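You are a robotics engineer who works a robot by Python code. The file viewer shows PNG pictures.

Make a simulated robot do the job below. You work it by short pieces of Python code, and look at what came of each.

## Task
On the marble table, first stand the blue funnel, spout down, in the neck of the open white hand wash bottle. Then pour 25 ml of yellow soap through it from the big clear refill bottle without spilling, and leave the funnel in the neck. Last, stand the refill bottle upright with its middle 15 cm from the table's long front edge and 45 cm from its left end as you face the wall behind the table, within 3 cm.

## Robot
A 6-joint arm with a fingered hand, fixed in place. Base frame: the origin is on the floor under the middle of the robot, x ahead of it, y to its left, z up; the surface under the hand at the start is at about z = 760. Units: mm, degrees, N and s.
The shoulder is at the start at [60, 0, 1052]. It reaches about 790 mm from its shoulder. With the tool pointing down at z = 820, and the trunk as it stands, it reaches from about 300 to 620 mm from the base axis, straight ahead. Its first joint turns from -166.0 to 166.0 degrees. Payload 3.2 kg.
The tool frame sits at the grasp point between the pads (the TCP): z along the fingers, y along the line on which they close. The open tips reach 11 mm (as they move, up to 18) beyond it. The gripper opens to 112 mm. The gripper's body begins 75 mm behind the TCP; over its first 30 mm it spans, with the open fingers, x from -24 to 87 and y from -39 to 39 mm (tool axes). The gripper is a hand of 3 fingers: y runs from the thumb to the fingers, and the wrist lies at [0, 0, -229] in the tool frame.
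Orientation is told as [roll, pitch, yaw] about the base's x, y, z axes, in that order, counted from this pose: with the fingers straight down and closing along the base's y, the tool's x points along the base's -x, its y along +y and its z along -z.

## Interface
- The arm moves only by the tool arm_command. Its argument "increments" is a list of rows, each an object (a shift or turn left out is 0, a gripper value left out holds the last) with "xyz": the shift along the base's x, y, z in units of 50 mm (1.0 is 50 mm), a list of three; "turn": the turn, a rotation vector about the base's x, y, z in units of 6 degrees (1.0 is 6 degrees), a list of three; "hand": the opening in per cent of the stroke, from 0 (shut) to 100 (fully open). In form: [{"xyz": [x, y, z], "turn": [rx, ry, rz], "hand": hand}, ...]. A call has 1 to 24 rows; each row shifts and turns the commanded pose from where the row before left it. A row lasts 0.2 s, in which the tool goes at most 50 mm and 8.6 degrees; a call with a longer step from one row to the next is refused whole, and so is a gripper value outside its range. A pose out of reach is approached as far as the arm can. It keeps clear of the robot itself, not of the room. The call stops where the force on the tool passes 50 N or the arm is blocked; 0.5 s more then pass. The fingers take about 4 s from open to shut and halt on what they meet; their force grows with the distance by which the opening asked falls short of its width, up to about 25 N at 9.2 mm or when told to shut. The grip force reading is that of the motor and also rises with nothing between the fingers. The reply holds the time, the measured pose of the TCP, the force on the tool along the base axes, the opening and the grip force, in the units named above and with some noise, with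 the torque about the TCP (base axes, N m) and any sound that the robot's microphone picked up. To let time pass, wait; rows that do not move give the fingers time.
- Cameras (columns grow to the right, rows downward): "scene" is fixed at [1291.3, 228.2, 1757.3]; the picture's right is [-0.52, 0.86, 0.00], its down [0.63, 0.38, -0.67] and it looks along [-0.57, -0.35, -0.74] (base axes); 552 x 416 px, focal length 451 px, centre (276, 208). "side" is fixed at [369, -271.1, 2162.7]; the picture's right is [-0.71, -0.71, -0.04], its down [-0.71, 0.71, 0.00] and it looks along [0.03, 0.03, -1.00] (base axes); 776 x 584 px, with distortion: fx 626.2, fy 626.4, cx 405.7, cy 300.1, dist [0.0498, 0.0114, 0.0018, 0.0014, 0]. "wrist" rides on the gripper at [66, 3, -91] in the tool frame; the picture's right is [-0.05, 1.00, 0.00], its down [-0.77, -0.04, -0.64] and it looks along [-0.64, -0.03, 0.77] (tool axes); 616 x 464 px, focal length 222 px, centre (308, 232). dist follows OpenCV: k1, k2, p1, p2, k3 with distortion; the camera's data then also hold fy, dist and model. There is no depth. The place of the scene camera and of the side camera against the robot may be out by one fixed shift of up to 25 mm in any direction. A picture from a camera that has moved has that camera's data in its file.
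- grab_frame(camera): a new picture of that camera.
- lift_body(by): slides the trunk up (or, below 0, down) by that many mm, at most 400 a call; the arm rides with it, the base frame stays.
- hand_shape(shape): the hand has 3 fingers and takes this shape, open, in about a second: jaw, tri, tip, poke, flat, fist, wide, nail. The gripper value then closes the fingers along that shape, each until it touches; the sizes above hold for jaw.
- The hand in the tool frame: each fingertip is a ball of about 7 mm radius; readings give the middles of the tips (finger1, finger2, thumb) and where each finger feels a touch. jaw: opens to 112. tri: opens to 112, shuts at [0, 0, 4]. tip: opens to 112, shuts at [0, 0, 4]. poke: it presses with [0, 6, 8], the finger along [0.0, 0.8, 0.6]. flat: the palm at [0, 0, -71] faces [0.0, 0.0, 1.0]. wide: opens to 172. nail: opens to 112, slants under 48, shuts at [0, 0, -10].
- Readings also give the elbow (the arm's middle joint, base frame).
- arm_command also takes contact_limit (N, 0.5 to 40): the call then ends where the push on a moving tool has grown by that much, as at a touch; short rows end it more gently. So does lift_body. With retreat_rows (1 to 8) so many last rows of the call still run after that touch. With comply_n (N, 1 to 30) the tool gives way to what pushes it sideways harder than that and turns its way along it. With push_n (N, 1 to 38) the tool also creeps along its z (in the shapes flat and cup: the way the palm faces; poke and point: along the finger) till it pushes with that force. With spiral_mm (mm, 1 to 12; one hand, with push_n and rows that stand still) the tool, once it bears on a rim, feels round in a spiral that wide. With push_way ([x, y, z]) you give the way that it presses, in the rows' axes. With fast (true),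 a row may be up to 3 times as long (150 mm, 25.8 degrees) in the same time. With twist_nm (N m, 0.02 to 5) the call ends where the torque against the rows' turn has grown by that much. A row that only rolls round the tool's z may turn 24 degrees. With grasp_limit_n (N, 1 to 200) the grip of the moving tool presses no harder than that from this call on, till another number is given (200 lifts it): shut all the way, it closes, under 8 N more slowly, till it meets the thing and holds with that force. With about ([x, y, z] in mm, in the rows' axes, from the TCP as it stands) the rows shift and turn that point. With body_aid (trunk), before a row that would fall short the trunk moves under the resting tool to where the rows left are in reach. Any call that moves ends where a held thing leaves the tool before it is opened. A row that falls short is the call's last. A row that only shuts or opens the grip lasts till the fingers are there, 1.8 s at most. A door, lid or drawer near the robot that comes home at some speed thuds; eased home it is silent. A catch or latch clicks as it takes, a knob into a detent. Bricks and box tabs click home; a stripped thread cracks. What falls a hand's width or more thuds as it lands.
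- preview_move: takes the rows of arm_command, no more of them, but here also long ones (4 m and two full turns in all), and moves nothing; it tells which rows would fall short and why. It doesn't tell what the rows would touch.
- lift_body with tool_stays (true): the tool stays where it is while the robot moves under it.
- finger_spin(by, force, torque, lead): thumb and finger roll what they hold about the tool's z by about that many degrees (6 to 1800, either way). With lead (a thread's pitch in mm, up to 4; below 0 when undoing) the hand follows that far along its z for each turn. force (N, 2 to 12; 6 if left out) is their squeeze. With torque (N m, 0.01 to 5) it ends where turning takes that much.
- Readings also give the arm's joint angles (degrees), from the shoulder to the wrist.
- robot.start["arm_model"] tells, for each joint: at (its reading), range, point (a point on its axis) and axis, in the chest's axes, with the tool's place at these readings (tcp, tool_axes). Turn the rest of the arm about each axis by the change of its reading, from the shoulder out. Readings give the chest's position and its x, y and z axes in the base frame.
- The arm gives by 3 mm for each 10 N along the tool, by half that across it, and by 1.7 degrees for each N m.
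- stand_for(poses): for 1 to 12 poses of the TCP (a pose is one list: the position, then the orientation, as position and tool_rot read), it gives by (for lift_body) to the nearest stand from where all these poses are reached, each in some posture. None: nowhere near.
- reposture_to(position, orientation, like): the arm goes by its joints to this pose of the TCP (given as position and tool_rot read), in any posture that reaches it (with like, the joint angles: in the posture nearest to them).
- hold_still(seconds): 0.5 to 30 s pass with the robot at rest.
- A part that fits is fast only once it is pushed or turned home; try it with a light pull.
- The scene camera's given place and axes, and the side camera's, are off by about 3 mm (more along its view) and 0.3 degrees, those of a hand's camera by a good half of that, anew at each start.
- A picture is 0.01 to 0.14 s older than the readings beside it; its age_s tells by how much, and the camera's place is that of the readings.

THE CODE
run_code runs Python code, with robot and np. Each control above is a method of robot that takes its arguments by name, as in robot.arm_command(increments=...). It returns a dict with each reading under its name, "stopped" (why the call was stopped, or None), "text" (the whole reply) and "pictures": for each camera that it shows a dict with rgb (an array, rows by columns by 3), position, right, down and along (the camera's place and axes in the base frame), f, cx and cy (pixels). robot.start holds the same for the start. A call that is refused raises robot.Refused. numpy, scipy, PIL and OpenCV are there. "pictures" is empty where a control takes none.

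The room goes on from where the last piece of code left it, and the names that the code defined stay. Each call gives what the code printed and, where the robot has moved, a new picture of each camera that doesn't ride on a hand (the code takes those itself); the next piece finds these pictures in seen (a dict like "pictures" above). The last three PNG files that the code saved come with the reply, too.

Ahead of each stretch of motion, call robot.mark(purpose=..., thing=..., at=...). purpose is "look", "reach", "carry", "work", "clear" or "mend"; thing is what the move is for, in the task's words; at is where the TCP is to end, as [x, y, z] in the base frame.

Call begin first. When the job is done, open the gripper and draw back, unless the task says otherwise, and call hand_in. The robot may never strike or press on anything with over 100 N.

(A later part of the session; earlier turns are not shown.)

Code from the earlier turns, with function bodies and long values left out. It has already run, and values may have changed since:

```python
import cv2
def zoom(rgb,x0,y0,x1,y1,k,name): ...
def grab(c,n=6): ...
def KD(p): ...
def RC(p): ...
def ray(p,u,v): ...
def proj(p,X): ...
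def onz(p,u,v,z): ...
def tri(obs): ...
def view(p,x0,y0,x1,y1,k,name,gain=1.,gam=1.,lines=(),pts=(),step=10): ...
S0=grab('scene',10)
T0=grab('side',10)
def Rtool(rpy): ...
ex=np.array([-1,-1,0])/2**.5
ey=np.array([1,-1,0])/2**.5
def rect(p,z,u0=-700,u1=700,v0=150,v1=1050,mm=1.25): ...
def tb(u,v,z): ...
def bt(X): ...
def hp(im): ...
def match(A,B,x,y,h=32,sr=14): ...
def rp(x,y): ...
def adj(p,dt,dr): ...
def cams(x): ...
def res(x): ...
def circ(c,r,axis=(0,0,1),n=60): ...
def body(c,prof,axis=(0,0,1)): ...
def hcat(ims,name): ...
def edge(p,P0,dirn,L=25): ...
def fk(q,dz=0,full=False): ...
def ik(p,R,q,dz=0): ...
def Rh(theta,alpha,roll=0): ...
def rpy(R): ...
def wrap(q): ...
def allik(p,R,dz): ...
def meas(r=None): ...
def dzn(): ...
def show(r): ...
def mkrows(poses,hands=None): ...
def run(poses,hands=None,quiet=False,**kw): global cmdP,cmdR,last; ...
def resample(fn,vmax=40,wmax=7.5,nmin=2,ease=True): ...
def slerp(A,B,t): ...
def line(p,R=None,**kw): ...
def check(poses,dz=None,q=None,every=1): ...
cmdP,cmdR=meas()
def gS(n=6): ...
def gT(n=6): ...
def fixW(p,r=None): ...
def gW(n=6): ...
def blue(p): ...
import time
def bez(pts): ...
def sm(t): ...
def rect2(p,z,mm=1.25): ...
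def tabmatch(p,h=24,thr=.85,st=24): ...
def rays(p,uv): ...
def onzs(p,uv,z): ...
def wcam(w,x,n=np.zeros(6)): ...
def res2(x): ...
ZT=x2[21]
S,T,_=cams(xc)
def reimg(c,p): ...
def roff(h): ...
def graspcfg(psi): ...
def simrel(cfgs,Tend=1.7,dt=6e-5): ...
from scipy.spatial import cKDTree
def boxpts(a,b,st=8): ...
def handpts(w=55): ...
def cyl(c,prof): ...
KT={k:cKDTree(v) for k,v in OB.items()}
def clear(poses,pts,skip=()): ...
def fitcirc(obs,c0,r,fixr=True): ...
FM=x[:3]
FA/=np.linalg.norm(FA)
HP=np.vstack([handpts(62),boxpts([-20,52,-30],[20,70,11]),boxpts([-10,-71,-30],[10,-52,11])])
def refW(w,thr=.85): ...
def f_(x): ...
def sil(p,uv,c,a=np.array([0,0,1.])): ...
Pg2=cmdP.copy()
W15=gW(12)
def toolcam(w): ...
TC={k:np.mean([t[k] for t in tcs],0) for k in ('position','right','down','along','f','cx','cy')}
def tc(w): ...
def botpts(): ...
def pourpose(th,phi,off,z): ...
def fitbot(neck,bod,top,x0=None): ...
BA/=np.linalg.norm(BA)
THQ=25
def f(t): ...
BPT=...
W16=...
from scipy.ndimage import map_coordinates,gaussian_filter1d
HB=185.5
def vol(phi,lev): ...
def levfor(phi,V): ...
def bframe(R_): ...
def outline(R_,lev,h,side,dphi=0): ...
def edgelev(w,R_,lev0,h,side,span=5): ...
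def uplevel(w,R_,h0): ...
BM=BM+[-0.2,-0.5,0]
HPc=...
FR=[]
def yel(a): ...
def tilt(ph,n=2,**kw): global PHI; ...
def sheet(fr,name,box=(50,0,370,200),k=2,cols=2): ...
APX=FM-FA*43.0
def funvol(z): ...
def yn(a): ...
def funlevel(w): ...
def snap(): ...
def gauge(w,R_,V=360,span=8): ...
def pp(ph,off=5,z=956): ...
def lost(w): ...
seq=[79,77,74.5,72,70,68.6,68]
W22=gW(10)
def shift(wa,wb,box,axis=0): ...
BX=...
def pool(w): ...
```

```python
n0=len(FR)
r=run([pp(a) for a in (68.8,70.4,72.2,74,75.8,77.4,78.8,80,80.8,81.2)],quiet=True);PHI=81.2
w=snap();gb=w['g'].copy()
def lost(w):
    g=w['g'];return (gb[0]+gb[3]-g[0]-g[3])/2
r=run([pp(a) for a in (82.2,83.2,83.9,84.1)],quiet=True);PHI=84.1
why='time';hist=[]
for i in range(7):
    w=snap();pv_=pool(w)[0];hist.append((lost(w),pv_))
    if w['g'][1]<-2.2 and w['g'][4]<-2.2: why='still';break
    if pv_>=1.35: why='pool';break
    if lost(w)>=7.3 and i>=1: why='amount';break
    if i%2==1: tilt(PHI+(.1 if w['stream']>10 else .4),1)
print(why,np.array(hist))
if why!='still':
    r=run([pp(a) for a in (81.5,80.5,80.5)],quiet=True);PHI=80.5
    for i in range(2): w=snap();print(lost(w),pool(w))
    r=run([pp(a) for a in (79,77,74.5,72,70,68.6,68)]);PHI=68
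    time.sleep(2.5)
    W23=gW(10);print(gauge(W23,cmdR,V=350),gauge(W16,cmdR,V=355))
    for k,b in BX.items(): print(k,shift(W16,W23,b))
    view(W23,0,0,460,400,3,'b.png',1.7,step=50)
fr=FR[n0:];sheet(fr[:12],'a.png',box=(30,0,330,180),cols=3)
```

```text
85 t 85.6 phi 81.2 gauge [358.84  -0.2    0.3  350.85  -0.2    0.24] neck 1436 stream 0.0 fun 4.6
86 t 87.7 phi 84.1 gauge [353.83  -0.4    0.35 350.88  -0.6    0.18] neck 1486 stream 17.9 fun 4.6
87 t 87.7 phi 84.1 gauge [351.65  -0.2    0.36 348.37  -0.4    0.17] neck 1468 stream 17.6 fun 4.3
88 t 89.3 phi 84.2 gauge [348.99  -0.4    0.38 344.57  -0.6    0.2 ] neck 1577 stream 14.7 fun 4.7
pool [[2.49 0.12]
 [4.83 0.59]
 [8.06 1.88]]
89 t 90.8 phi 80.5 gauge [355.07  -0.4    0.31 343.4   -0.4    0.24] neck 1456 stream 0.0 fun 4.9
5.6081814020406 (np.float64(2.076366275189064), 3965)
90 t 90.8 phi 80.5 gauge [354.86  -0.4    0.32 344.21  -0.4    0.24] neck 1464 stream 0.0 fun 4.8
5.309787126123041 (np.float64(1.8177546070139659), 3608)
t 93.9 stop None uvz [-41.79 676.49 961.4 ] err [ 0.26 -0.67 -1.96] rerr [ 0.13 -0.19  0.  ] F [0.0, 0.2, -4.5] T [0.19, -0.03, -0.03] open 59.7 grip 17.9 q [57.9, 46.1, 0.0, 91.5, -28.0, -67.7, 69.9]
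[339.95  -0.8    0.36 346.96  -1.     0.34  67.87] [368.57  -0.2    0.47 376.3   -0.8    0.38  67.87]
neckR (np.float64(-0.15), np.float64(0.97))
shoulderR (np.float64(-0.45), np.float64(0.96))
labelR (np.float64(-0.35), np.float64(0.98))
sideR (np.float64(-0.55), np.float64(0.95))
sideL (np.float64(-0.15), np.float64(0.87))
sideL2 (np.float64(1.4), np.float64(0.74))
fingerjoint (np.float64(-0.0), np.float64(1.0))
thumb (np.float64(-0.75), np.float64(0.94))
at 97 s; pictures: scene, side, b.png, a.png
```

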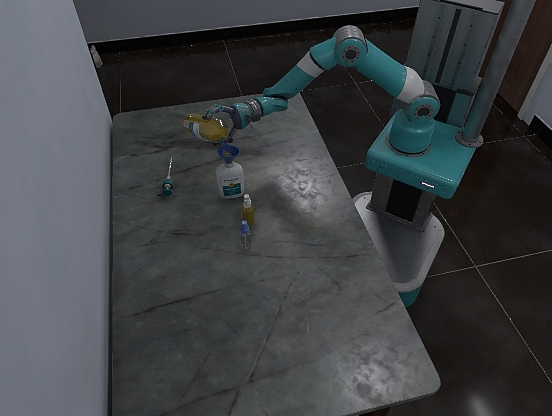

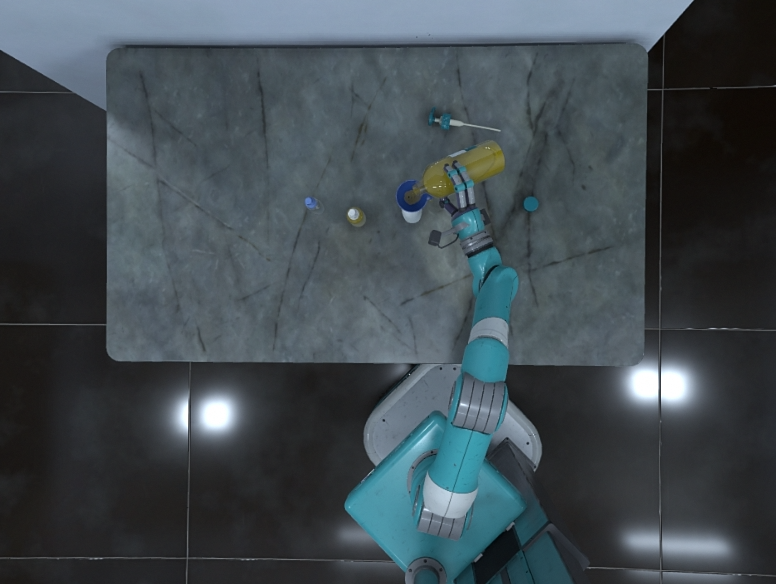

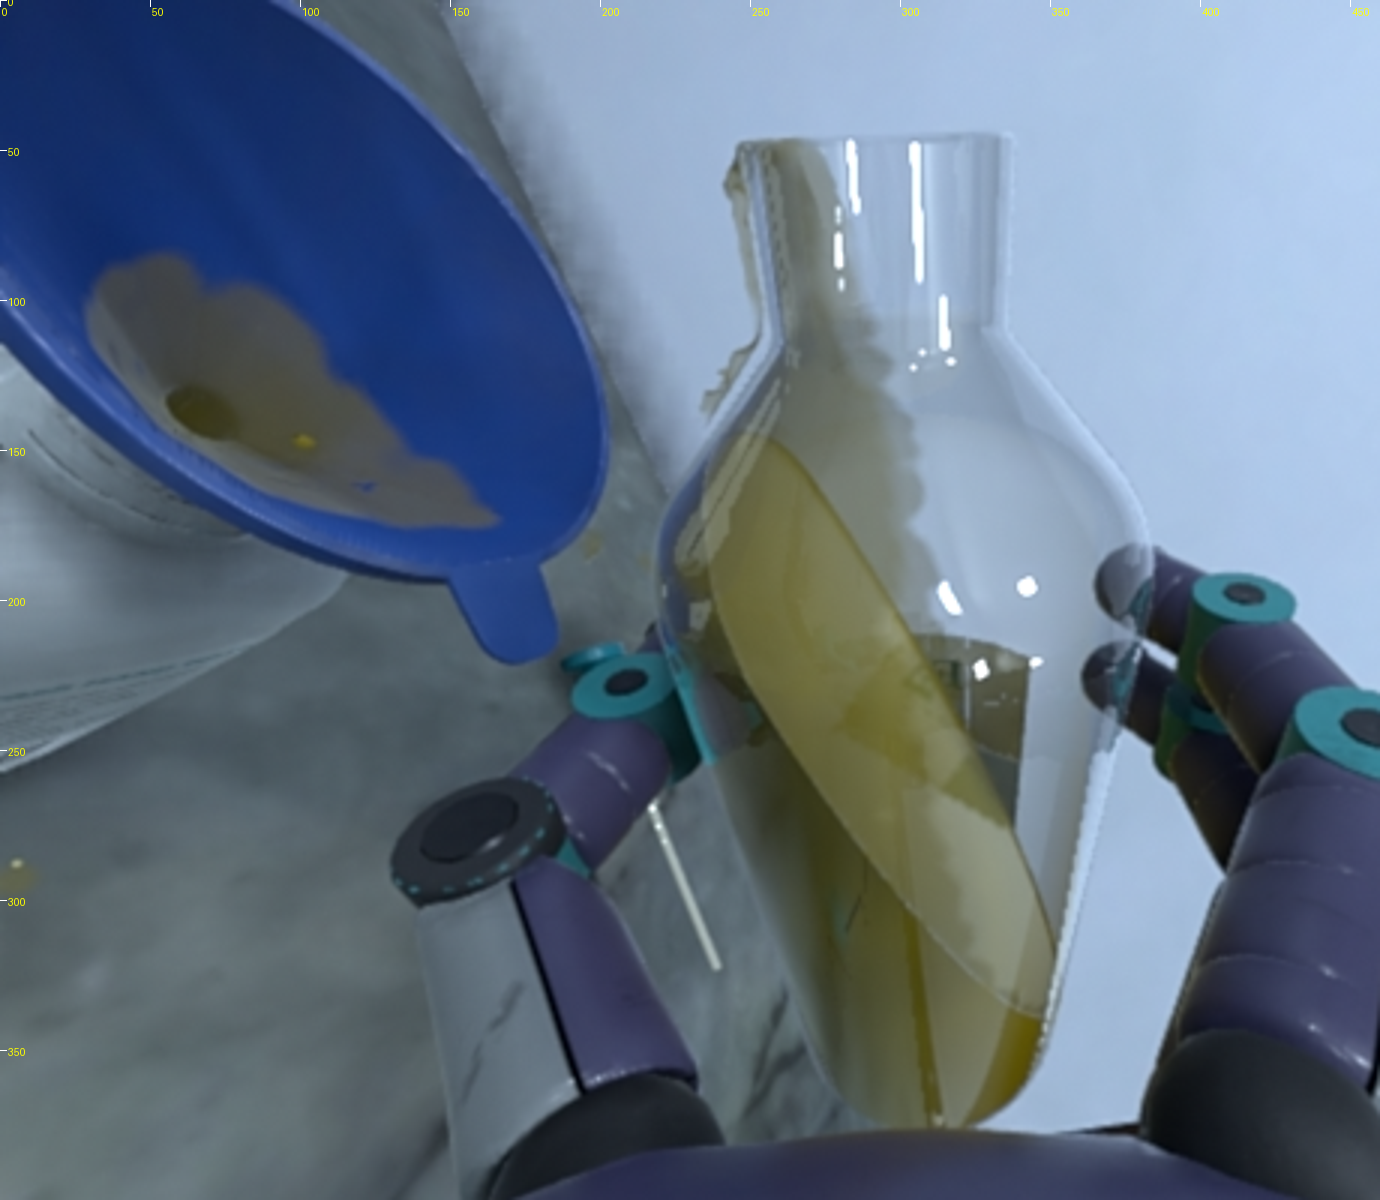

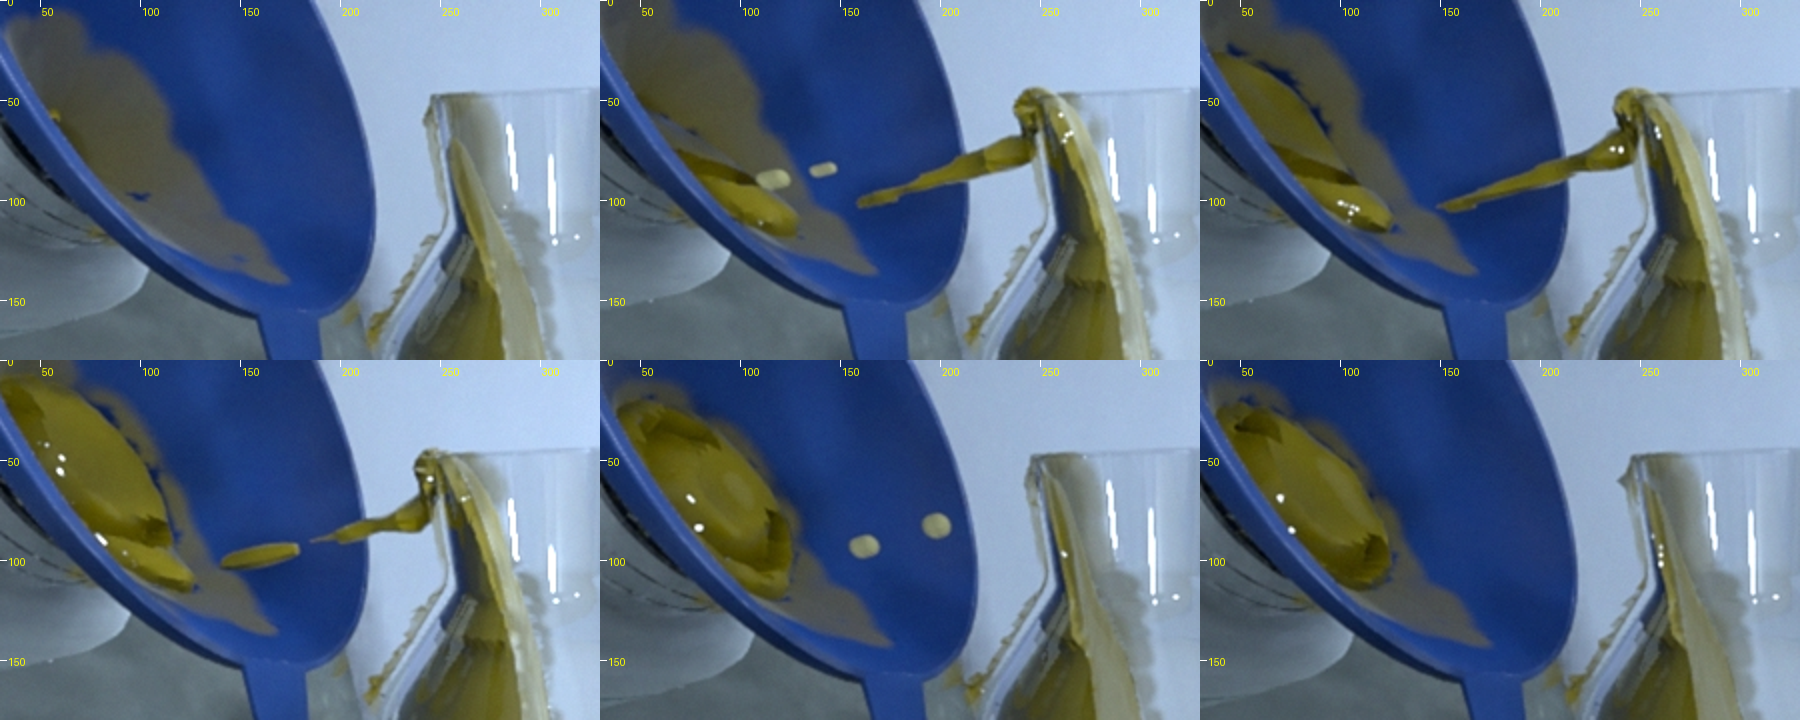

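```python
T=reimg(T,T0);S=reimg(S,S0)
vf=np.mean([bt(edge(T,tb(u,295,ZT),ey))[1] for u in(-500,-400,-300)]);ul=np.mean([bt(edge(T,tb(-800,v,ZT),ex))[0] for v in(380,450,520)]);ur=np.mean([bt(edge(T,tb(400,v,ZT),ex))[0] for v in(380,450,520)])
print(vf,ul,ur)
GOAL=tb(ul+450,vf+150,ZT);THE=52;RF=Rh(THE,0)
BOT=BM-BA*HB;print(BOT)
PF=GOAL-RF@BOT;print(bt(PF));PF[2]=Pg2[2]+.5
PFa=PF+[0,0,12];Pa=cmdP.copy()
B=bez([Pa,Pa+tb(75,-20,40),tb(10,500,990),tb(-150,440,940),PFa+tb(20,0,40),PFa])
def f(t): return B(t),Rh(THQ+(THE-THQ)*sm((t-.2)/.7),0,-68*(1-sm(t/.6)))
ts=np.linspace(0,1,25)[1:];ts=.6*sm(ts)+.4*ts
ps=[f(t) for t in ts];cl=clear(ps,np.vstack([BPT,HPc]),skip=('refill',));print(cl);check(ps,every=3)
mt,mx=max(np.linalg.norm(r_['turn'])*6 for r_ in mkrows(ps)),max(np.linalg.norm(r_['xyz'])*50 for r_ in mkrows(ps));print(mt,mx)
print([clear([p_],np.vstack([BPT,HPc]))['funnel'][0] for p_ in ps[:10]])
pv=robot.preview_move(increments=mkrows(ps));print(pv['text'])
```

```text
295.33333333333326 -800.083333333333 399.24999999999983
[-117.36   -1.25   -3.2 ]
[-351.83  448.29  877.02]
{'white': (47, 0), 'wspray': (109, 14), 'bspray': (132, 23), 'cap': (130, 5), 'funnel': (14, 0), 'table': (14, 23)}
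0 [-35. 675. 967.] z [-0.42  0.91  0.  ] x [-0.84 -0.39  0.38] [ 59.  45.  92. -29. -68.  71.] 0.0
3 [-13. 652. 979.] z [-0.42  0.91  0.  ] x [-0.8  -0.37  0.47] [ 62.  41.  97. -31. -71.  79.] 0.0
6 [-11. 602. 984.] z [-0.43  0.9   0.  ] x [-0.63 -0.3   0.72] [ 65.  34. 110. -29. -78.  95.] 0.0
9 [-52. 539. 975.] z [-0.5   0.87  0.  ] x [-0.28 -0.16  0.95] [ 64.  29. 126. -27. -87. 117.] 0.0
12 [-133.  486.  956.] z [-0.63  0.78  0.  ] x [-0.02 -0.01  1.  ] [ 56.  27. 137. -22. -96. 130.] 0.0
15 [-230.  458.  935.] z [-0.73  0.68  0.  ] x [0. 0. 1.] [  41.   31.  139.  -13. -100.  127.] 0.0
18 [-306.  449.  916.] z [-0.78  0.62  0.  ] x [0. 0. 1.] [ 27.  37. 135.  -4. -99. 125.] 0.0
21 [-344.  448.  899.] z [-0.79  0.62  0.  ] x [0. 0. 1.] [ 20.  41. 131.   3. -99. 124.] 0.0
23 [-352.  448.  891.] z [-0.79  0.62  0.  ] x [0. 0. 1.] [  19.   43.  129.    5. -100.  124.] 0.0
8.769784604782522 35.23642788370079
[14, 20, 25, 27, 32, 40, 50, 56, 56, 55]
every row is in reach
fingertips at the last pose, as now bent (base frame): [[573.0, -103.0, 900.0], [573.0, -102.0, 880.0], [563.0, -28.0, 890.0]]
at 97 s; pictures: scene, side
```

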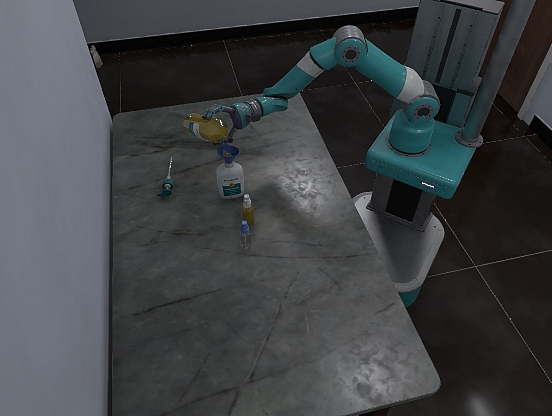

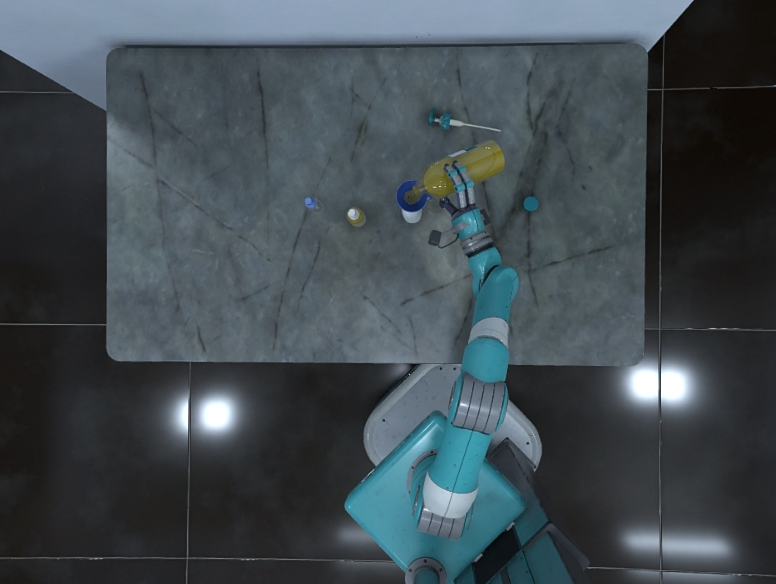

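```python
def f(t): return B(t),Rh(THQ+(THE-THQ)*sm((t-.2)/.7),0,-68*(1-sm(t/.66)))
ps=[f(t) for t in ts];cl=clear(ps,np.vstack([BPT,HPc]),skip=('refill',));print(cl)
robot.mark(purpose='carry',thing='big clear refill bottle',at=PF.round().tolist())
if cl['funnel'][0]>=12:
    r=run(ps)
    W24=gW(10);print('level',uplevel(W15,W15['R'],104),uplevel(W24,W24['R'],97),'top shift',shift(W15,W24,(290,38,330,52),1))
    hcat([view(W15,210,20,400,330,3,None,1.7,step=20),view(W24,210,20,400,330,3,None,1.7,step=20)],'a.png')
```

```text
{'white': (47, 0), 'wspray': (109, 14), 'bspray': (132, 23), 'cap': (131, 5), 'funnel': (14, 0), 'table': (14, 23)}
t 102.5 stop None uvz [-351.5   447.53  888.6 ] err [ 0.33 -0.76 -2.23] rerr [-0.2  -0.01 -0.2 ] F [-0.9, 0.2, -3.3] T [-0.02, -0.02, -0.01] open 59.5 grip 18.2 q [19.0, 43.0, 0.0, 129.6, 4.9, -100.4, 124.0]
level (np.float64(104.19999999999965), np.float64(104.9999999999996)) (np.float64(95.79999999999973), np.float64(101.19999999999942)) top shift (np.float64(0.3), np.float64(0.88))
at 103 s; pictures: scene, side, a.png
```

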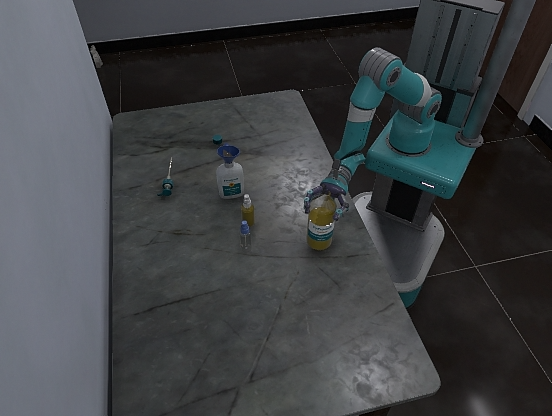

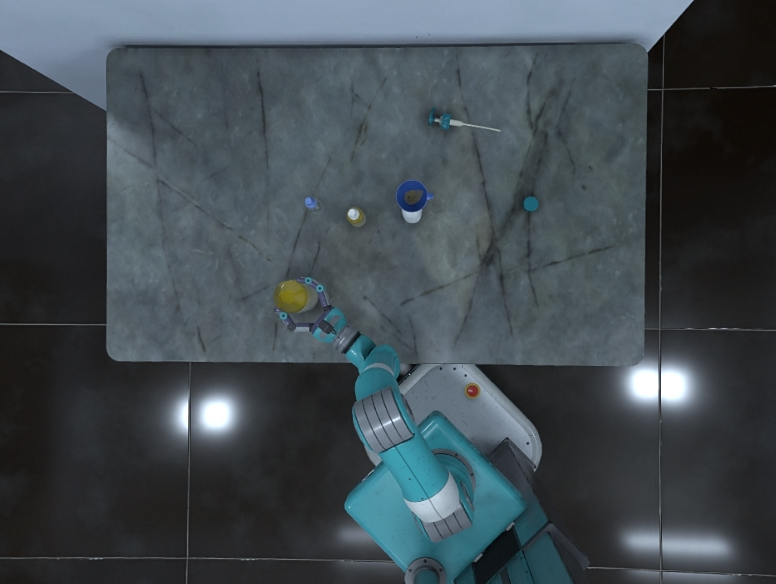

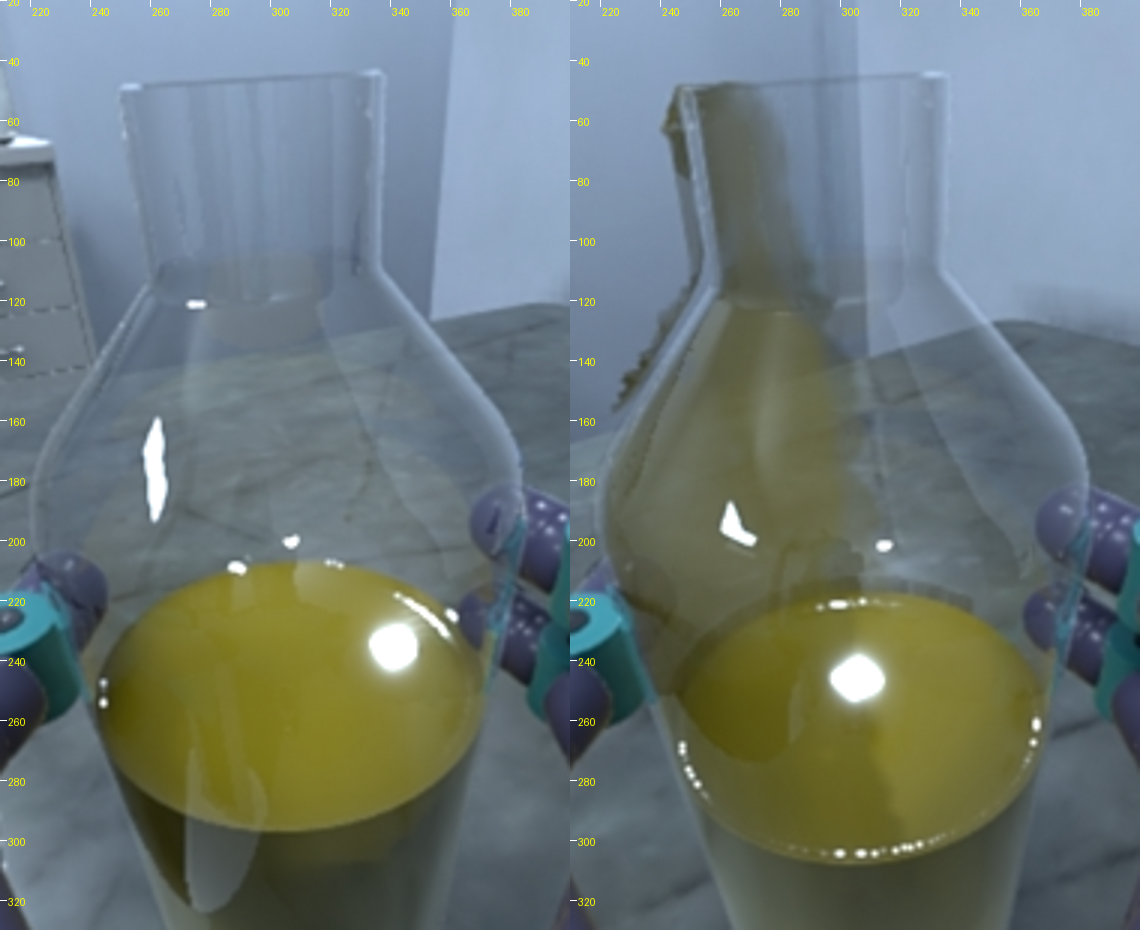

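```python
def hlev(uv,far):
    d=rays(TC,[uv])[0];o=TC['position']-BM;dp=d-BA*(d@BA);op=o-BA*(o@BA);rt=np.sort(np.roots([dp@dp,2*dp@op,op@op-33.8**2]));return HB+(o+d*rt[int(far)])@BA
print(hlev((308,206.7),1)-hlev((308,217.3),1),hlev((305,296.9),0)-hlev((305,308),0),'mm; ml per mm',np.pi*33.8**2/1000)
Pa=cmdP.copy()
r=run([(Pa-[0,0,z],RF) for z in (3,6.5,9,11,12.3,13.2,13.2,13.2,13.2)],contact_limit=6);print(r['text'])
```

```text
8.510748833279024 8.43891446355714 mm; ml per mm 3.589081111167123
t 105.6 stop stopped in row 8: the force on the tool changed by as much as was asked; the commanded pose now lies on the row's line, as far along as the tool got uvz [-352.28  448.87  878.4 ] err [-0.45  0.58  0.77] rerr [-0.1  -0.07 -0.19] F [-0.1, -0.9, -2.7] T [-0.03, 0.02, 0.01] open 59.5 grip 18.2 q [18.9, 45.4, 0.0, 128.8, 5.8, -102.1, 124.1]
time_s: 105.6
position: [566.5, -68.3, 878.4]
tool_rot: [68.2, 89.8, -104.9]
wrist_force: [-0.1, -0.9, -2.7]
mean force: [1.41, 0.33, 1.99]
wrist_torque: [-0.03, 0.02, 0.01]
opening: 59.5
grip_force: 18.2
shape: jaw
fingertips: [[10.1, 36.1, 4.5], [-9.7, 35.3, 4.4], [-0.4, -39.6, 2.6]]
touch: [[10.1, 32.6, 3.3], [-9.2, 31.8, 3.0], [0.7, -35.7, -3.0]]
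joint angles: [18.9, 45.4, 0.0, 128.8, 5.8, -102.1, 124.1]
elbow: [283.0, -78.4, 1134.7]
joints allow a turn about the tool's z of: [40.0, -290.0]
trunk travel left (down, up): [-435.0, 155.0]
chest position: [-0.9, 0.3, 951.7]
chest axes: [[1.0, 0.0, -0.0002], [0.0, 1.0, 0.0], [0.0002, 0.0, 1.0]]
stopped in row 8: the force on the tool changed by as much as was asked; the commanded pose now lies on the row's line, as far along as the tool got
time_s: 105.6
position: [566.5, -68.3, 878.4]
tool_rot: [68.2, 89.8, -104.9]
wrist_force: [-0.1, -0.9, -2.7]
mean force: [1.41, 0.33, 1.99]
wrist_torque: [-0.03, 0.02, 0.01]
opening: 59.5
grip_force: 18.2
shape: jaw
fingertips: [[10.1, 36.1, 4.5], [-9.7, 35.3, 4.4], [-0.4, -39.6, 2.6]]
touch: [[10.1, 32.6, 3.3], [-9.2, 31.8, 3.0], [0.7, -35.7, -3.0]]
joint angles: [18.9, 45.4, 0.0, 128.8, 5.8, -102.1, 124.1]
elbow: [283.0, -78.4, 1134.7]
joints allow a turn about the tool's z of: [40.0, -290.0]
trunk travel left (down, up): [-435.0, 155.0]
chest position: [-0.9, 0.3, 951.7]
chest axes: [[1.0, 0.0, -0.0002], [0.0, 1.0, 0.0], [0.0002, 0.0, 1.0]]
stopped in row 8: the force on the tool changed by as much as was asked; the commanded pose now lies on the row's line, as far along as the tool got
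at 106 s; pictures: scene, side
```

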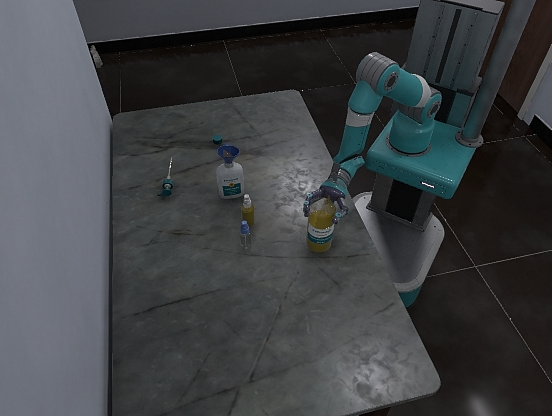

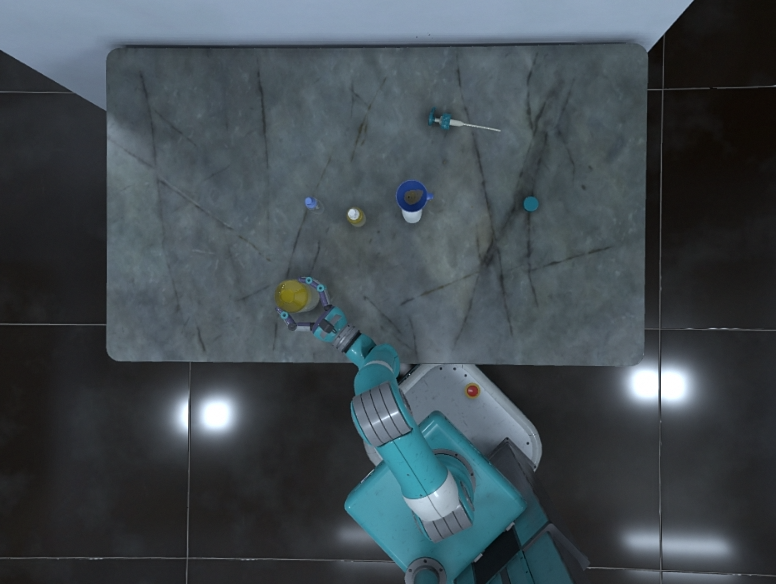

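```python
Pa=cmdP-[0,0,.7];cmdR=RF.copy();PEND=Pa-RF[:,2]*90+[0,0,70]
robot.mark(purpose='clear',thing='big clear refill bottle',at=PEND.round().tolist())
B=bez([Pa,Pa-RF[:,2]*70,PEND])
ps=[(Pa,RF)]*3+resample(lambda t:(B(t),RF),vmax=18)
pv=robot.preview_move(increments=mkrows(ps));print(pv['text'])
r=run(ps[:3],hands=[None,82,82])
if r['opening']>85 and 'every row is in reach' in pv['text']:
    r=run(ps[3:],hands=[100]*len(ps[3:]));print(r['text'])
W25,T25,S25=gW(10),gT(10),gS(10)
Lr=body(GOAL,[(0,34.5),(96,34),(185.5,13.5)])
view(W25,0,0,616,464,2,'a.png',1.7,step=50,lines=Lr)
view(T25,260,95,550,330,4,'b.png',1.5,lines=Lr[:2])
view(S25,150,125,350,260,6,'c.png',1.6)
```

```text
would fall short: row 10, 11 (row 10: joint 3 at its end (1 is at the shoulder); short by 15.0 mm and 0.0 degrees; the last pose is in reach with the trunk moved by -100.0 mm; with body_aid the robot looks for a place from which the rows are in reach)
fingertips at the last pose, as now bent (base frame): [[485.0, -114.0, 957.0], [485.0, -114.0, 937.0], [475.0, -39.0, 947.0]]
t 107.5 stop None uvz [-351.36  448.94  877.2 ] err [ 0.92  0.07 -0.5 ] rerr [-0.1  -0.02 -0.2 ] F [0.3, 0.0, 0.1] T [0.01, 0.01, -0.01] open 90.4 grip 0.0 q [18.9, 45.7, 0.0, 128.6, 6.0, -102.4, 124.2]
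at 108 s; pictures: scene, side, a.png, b.png, c.png
```

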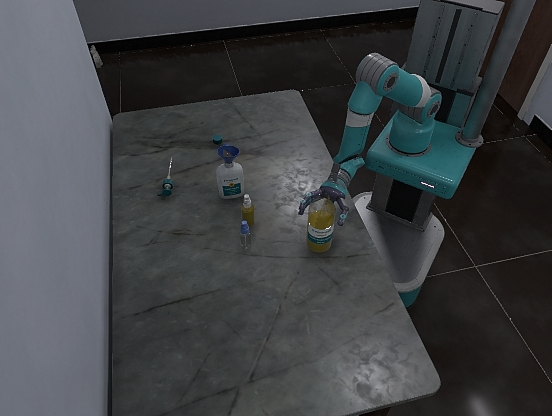

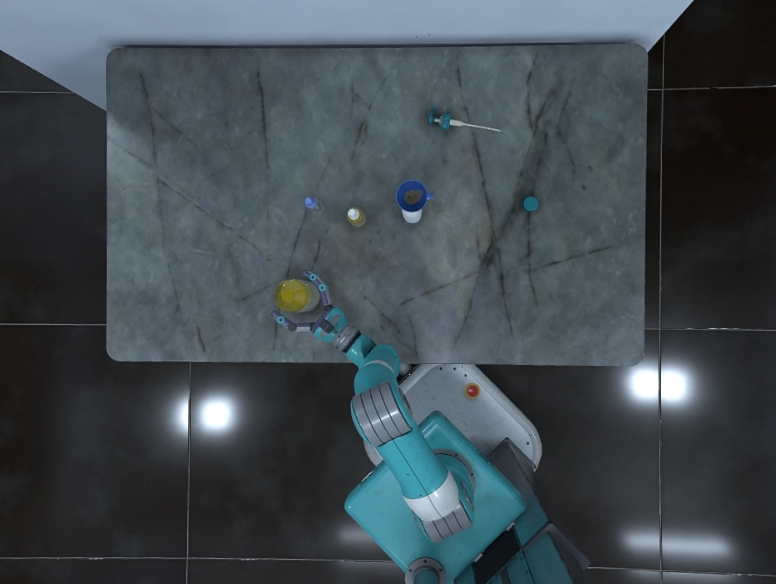

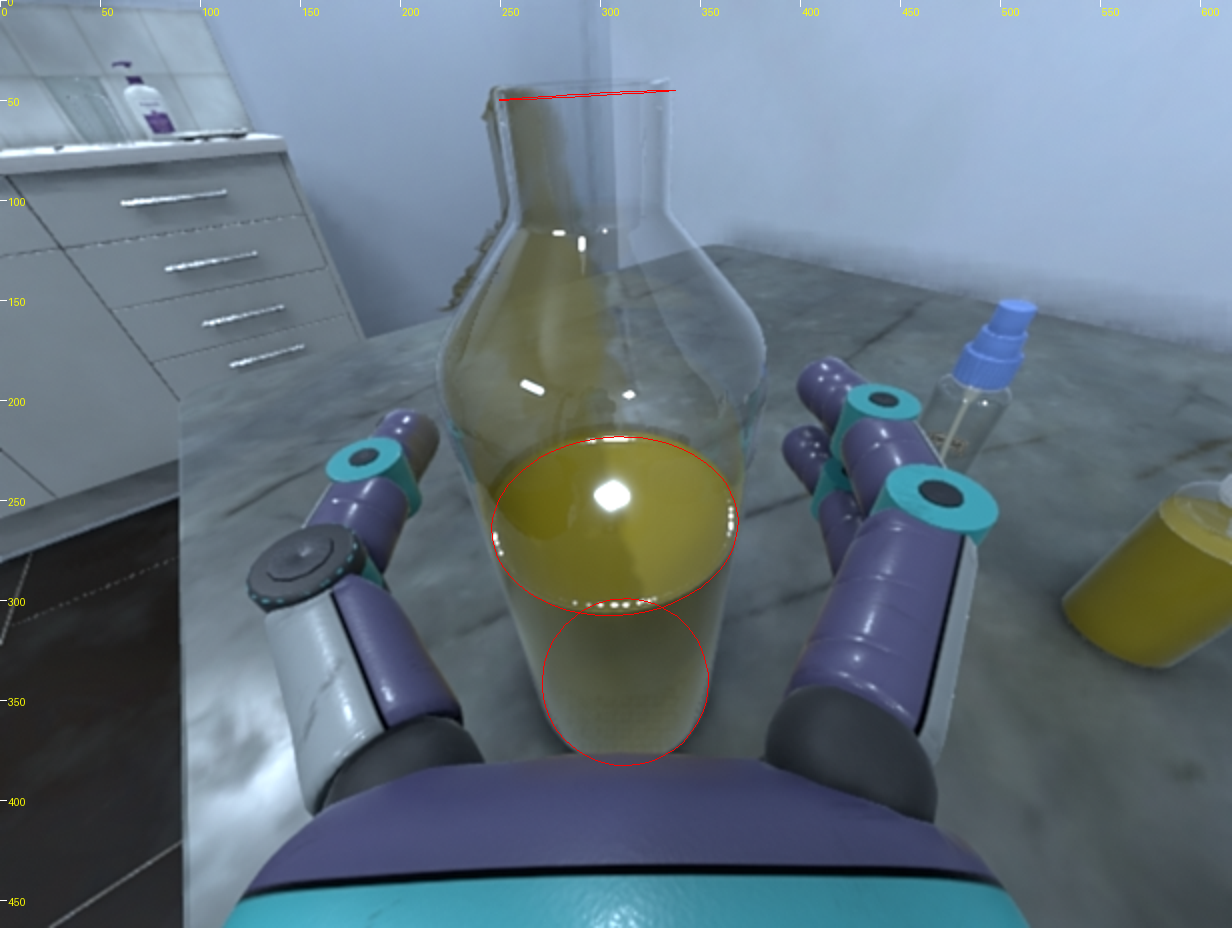

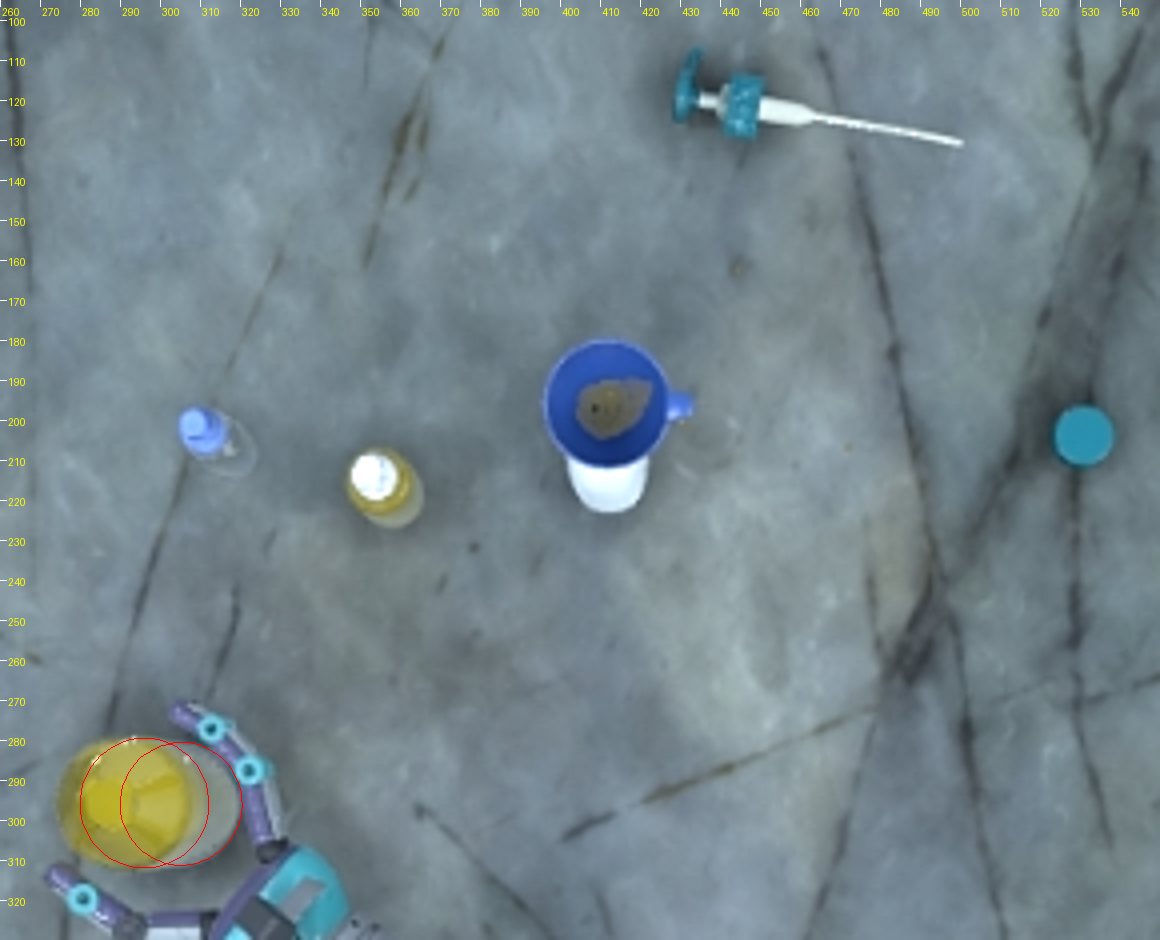

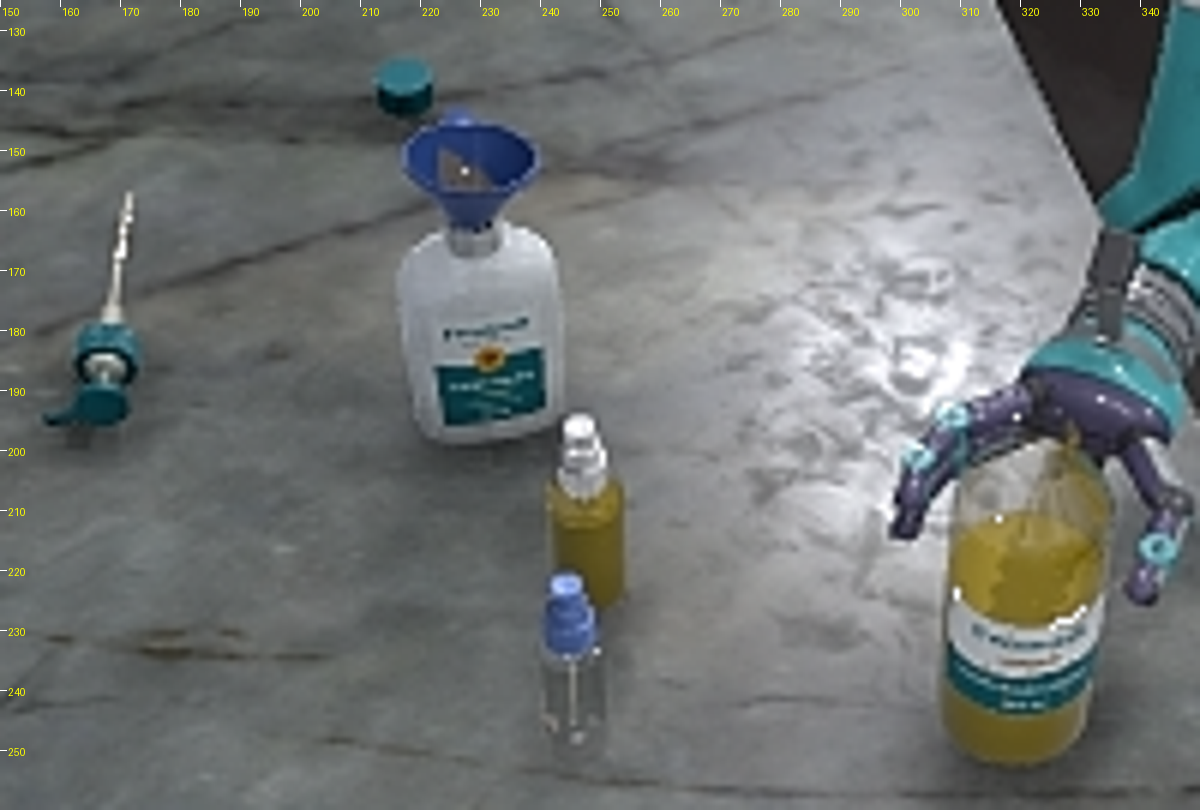

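```python
KT['refill']=cKDTree(cyl(GOAL,[(0,35),(143,35),(168,14),(186,14)]))
Pa=cmdP.copy();PEND=Pa+tb(115,-35,35)
B=bez([Pa,Pa-RF[:,2]*60,PEND])
ps=resample(lambda t:(B(t),Rh(THE+14*sm(t),8*sm(t))),vmax=18)
cl=clear(ps,HP);print(cl);check(ps,every=2)
pv=robot.preview_move(increments=mkrows(ps));print(pv['text'])
if 'every row is in reach' in pv['text'] and cl['refill'][0]>=10:
    robot.mark(purpose='clear',thing='big clear refill bottle',at=PEND.round().tolist())
    r=run(ps,hands=[100]*len(ps))
W26,T26,S26=gW(10),gT(12),gS(10)
view(W26,0,0,616,464,2,'a.png',1.7,step=50,lines=Lr)
view(T26,90,90,560,380,3,'b.png',1.5,lines=Lr[:1],step=50)
k=T0['rgb'][60:150,130:400].mean()/T26['rgb'][60:150,130:400].mean()
view({'rgb':128+(T26['rgb']*k-T0['rgb'])*6},250,90,560,360,4,'c.png')
```

```text
{'white': (156, 8), 'wspray': (123, 0), 'bspray': (124, 0), 'cap': (345, 8), 'refill': (15, 1), 'funnel': (160, 8), 'table': (69, 0)}
0 [-346.  444.  878.] z [-0.79  0.61 -0.  ] x [-0.  0.  1.] [  20.   45.  130.    6. -104.  125.] 0.0
2 [-318.  428.  882.] z [-0.83  0.56 -0.04] x [-0.03  0.02  1.  ] [  26.   42.  135.   -5. -103.  124.] 0.0
4 [-289.  419.  890.] z [-0.87  0.48 -0.09] x [-0.08  0.04  1.  ] [ 35.  37. 136. -22. -97. 125.] 0.0
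6 [-259.  414.  902.] z [-0.9   0.42 -0.13] x [-0.12  0.05  0.99] [ 43.  33. 135. -37. -92. 128.] 0.0
8 [-237.  414.  913.] z [-0.9   0.4  -0.14] x [-0.13  0.06  0.99] [ 47.  31. 135. -44. -92. 131.] 0.0
every row is in reach
fingertips at the last pose, as now bent (base frame): [[484.0, -171.0, 922.0], [482.0, -172.0, 902.0], [443.0, -73.0, 911.0]]
t 109.7 stop None uvz [-236.39  412.6   912.  ] err [ 0.89 -1.27 -0.7 ] rerr [-0.33  0.02 -0.49] F [-0.7, 0.2, -0.4] T [-0.01, -0.03, 0.02] open 112.1 grip 0.2 q [47.6, 30.8, 0.0, 134.9, -43.6, -91.9, 130.5]
at 110 s; pictures: scene, side, a.png, b.png, c.png
```

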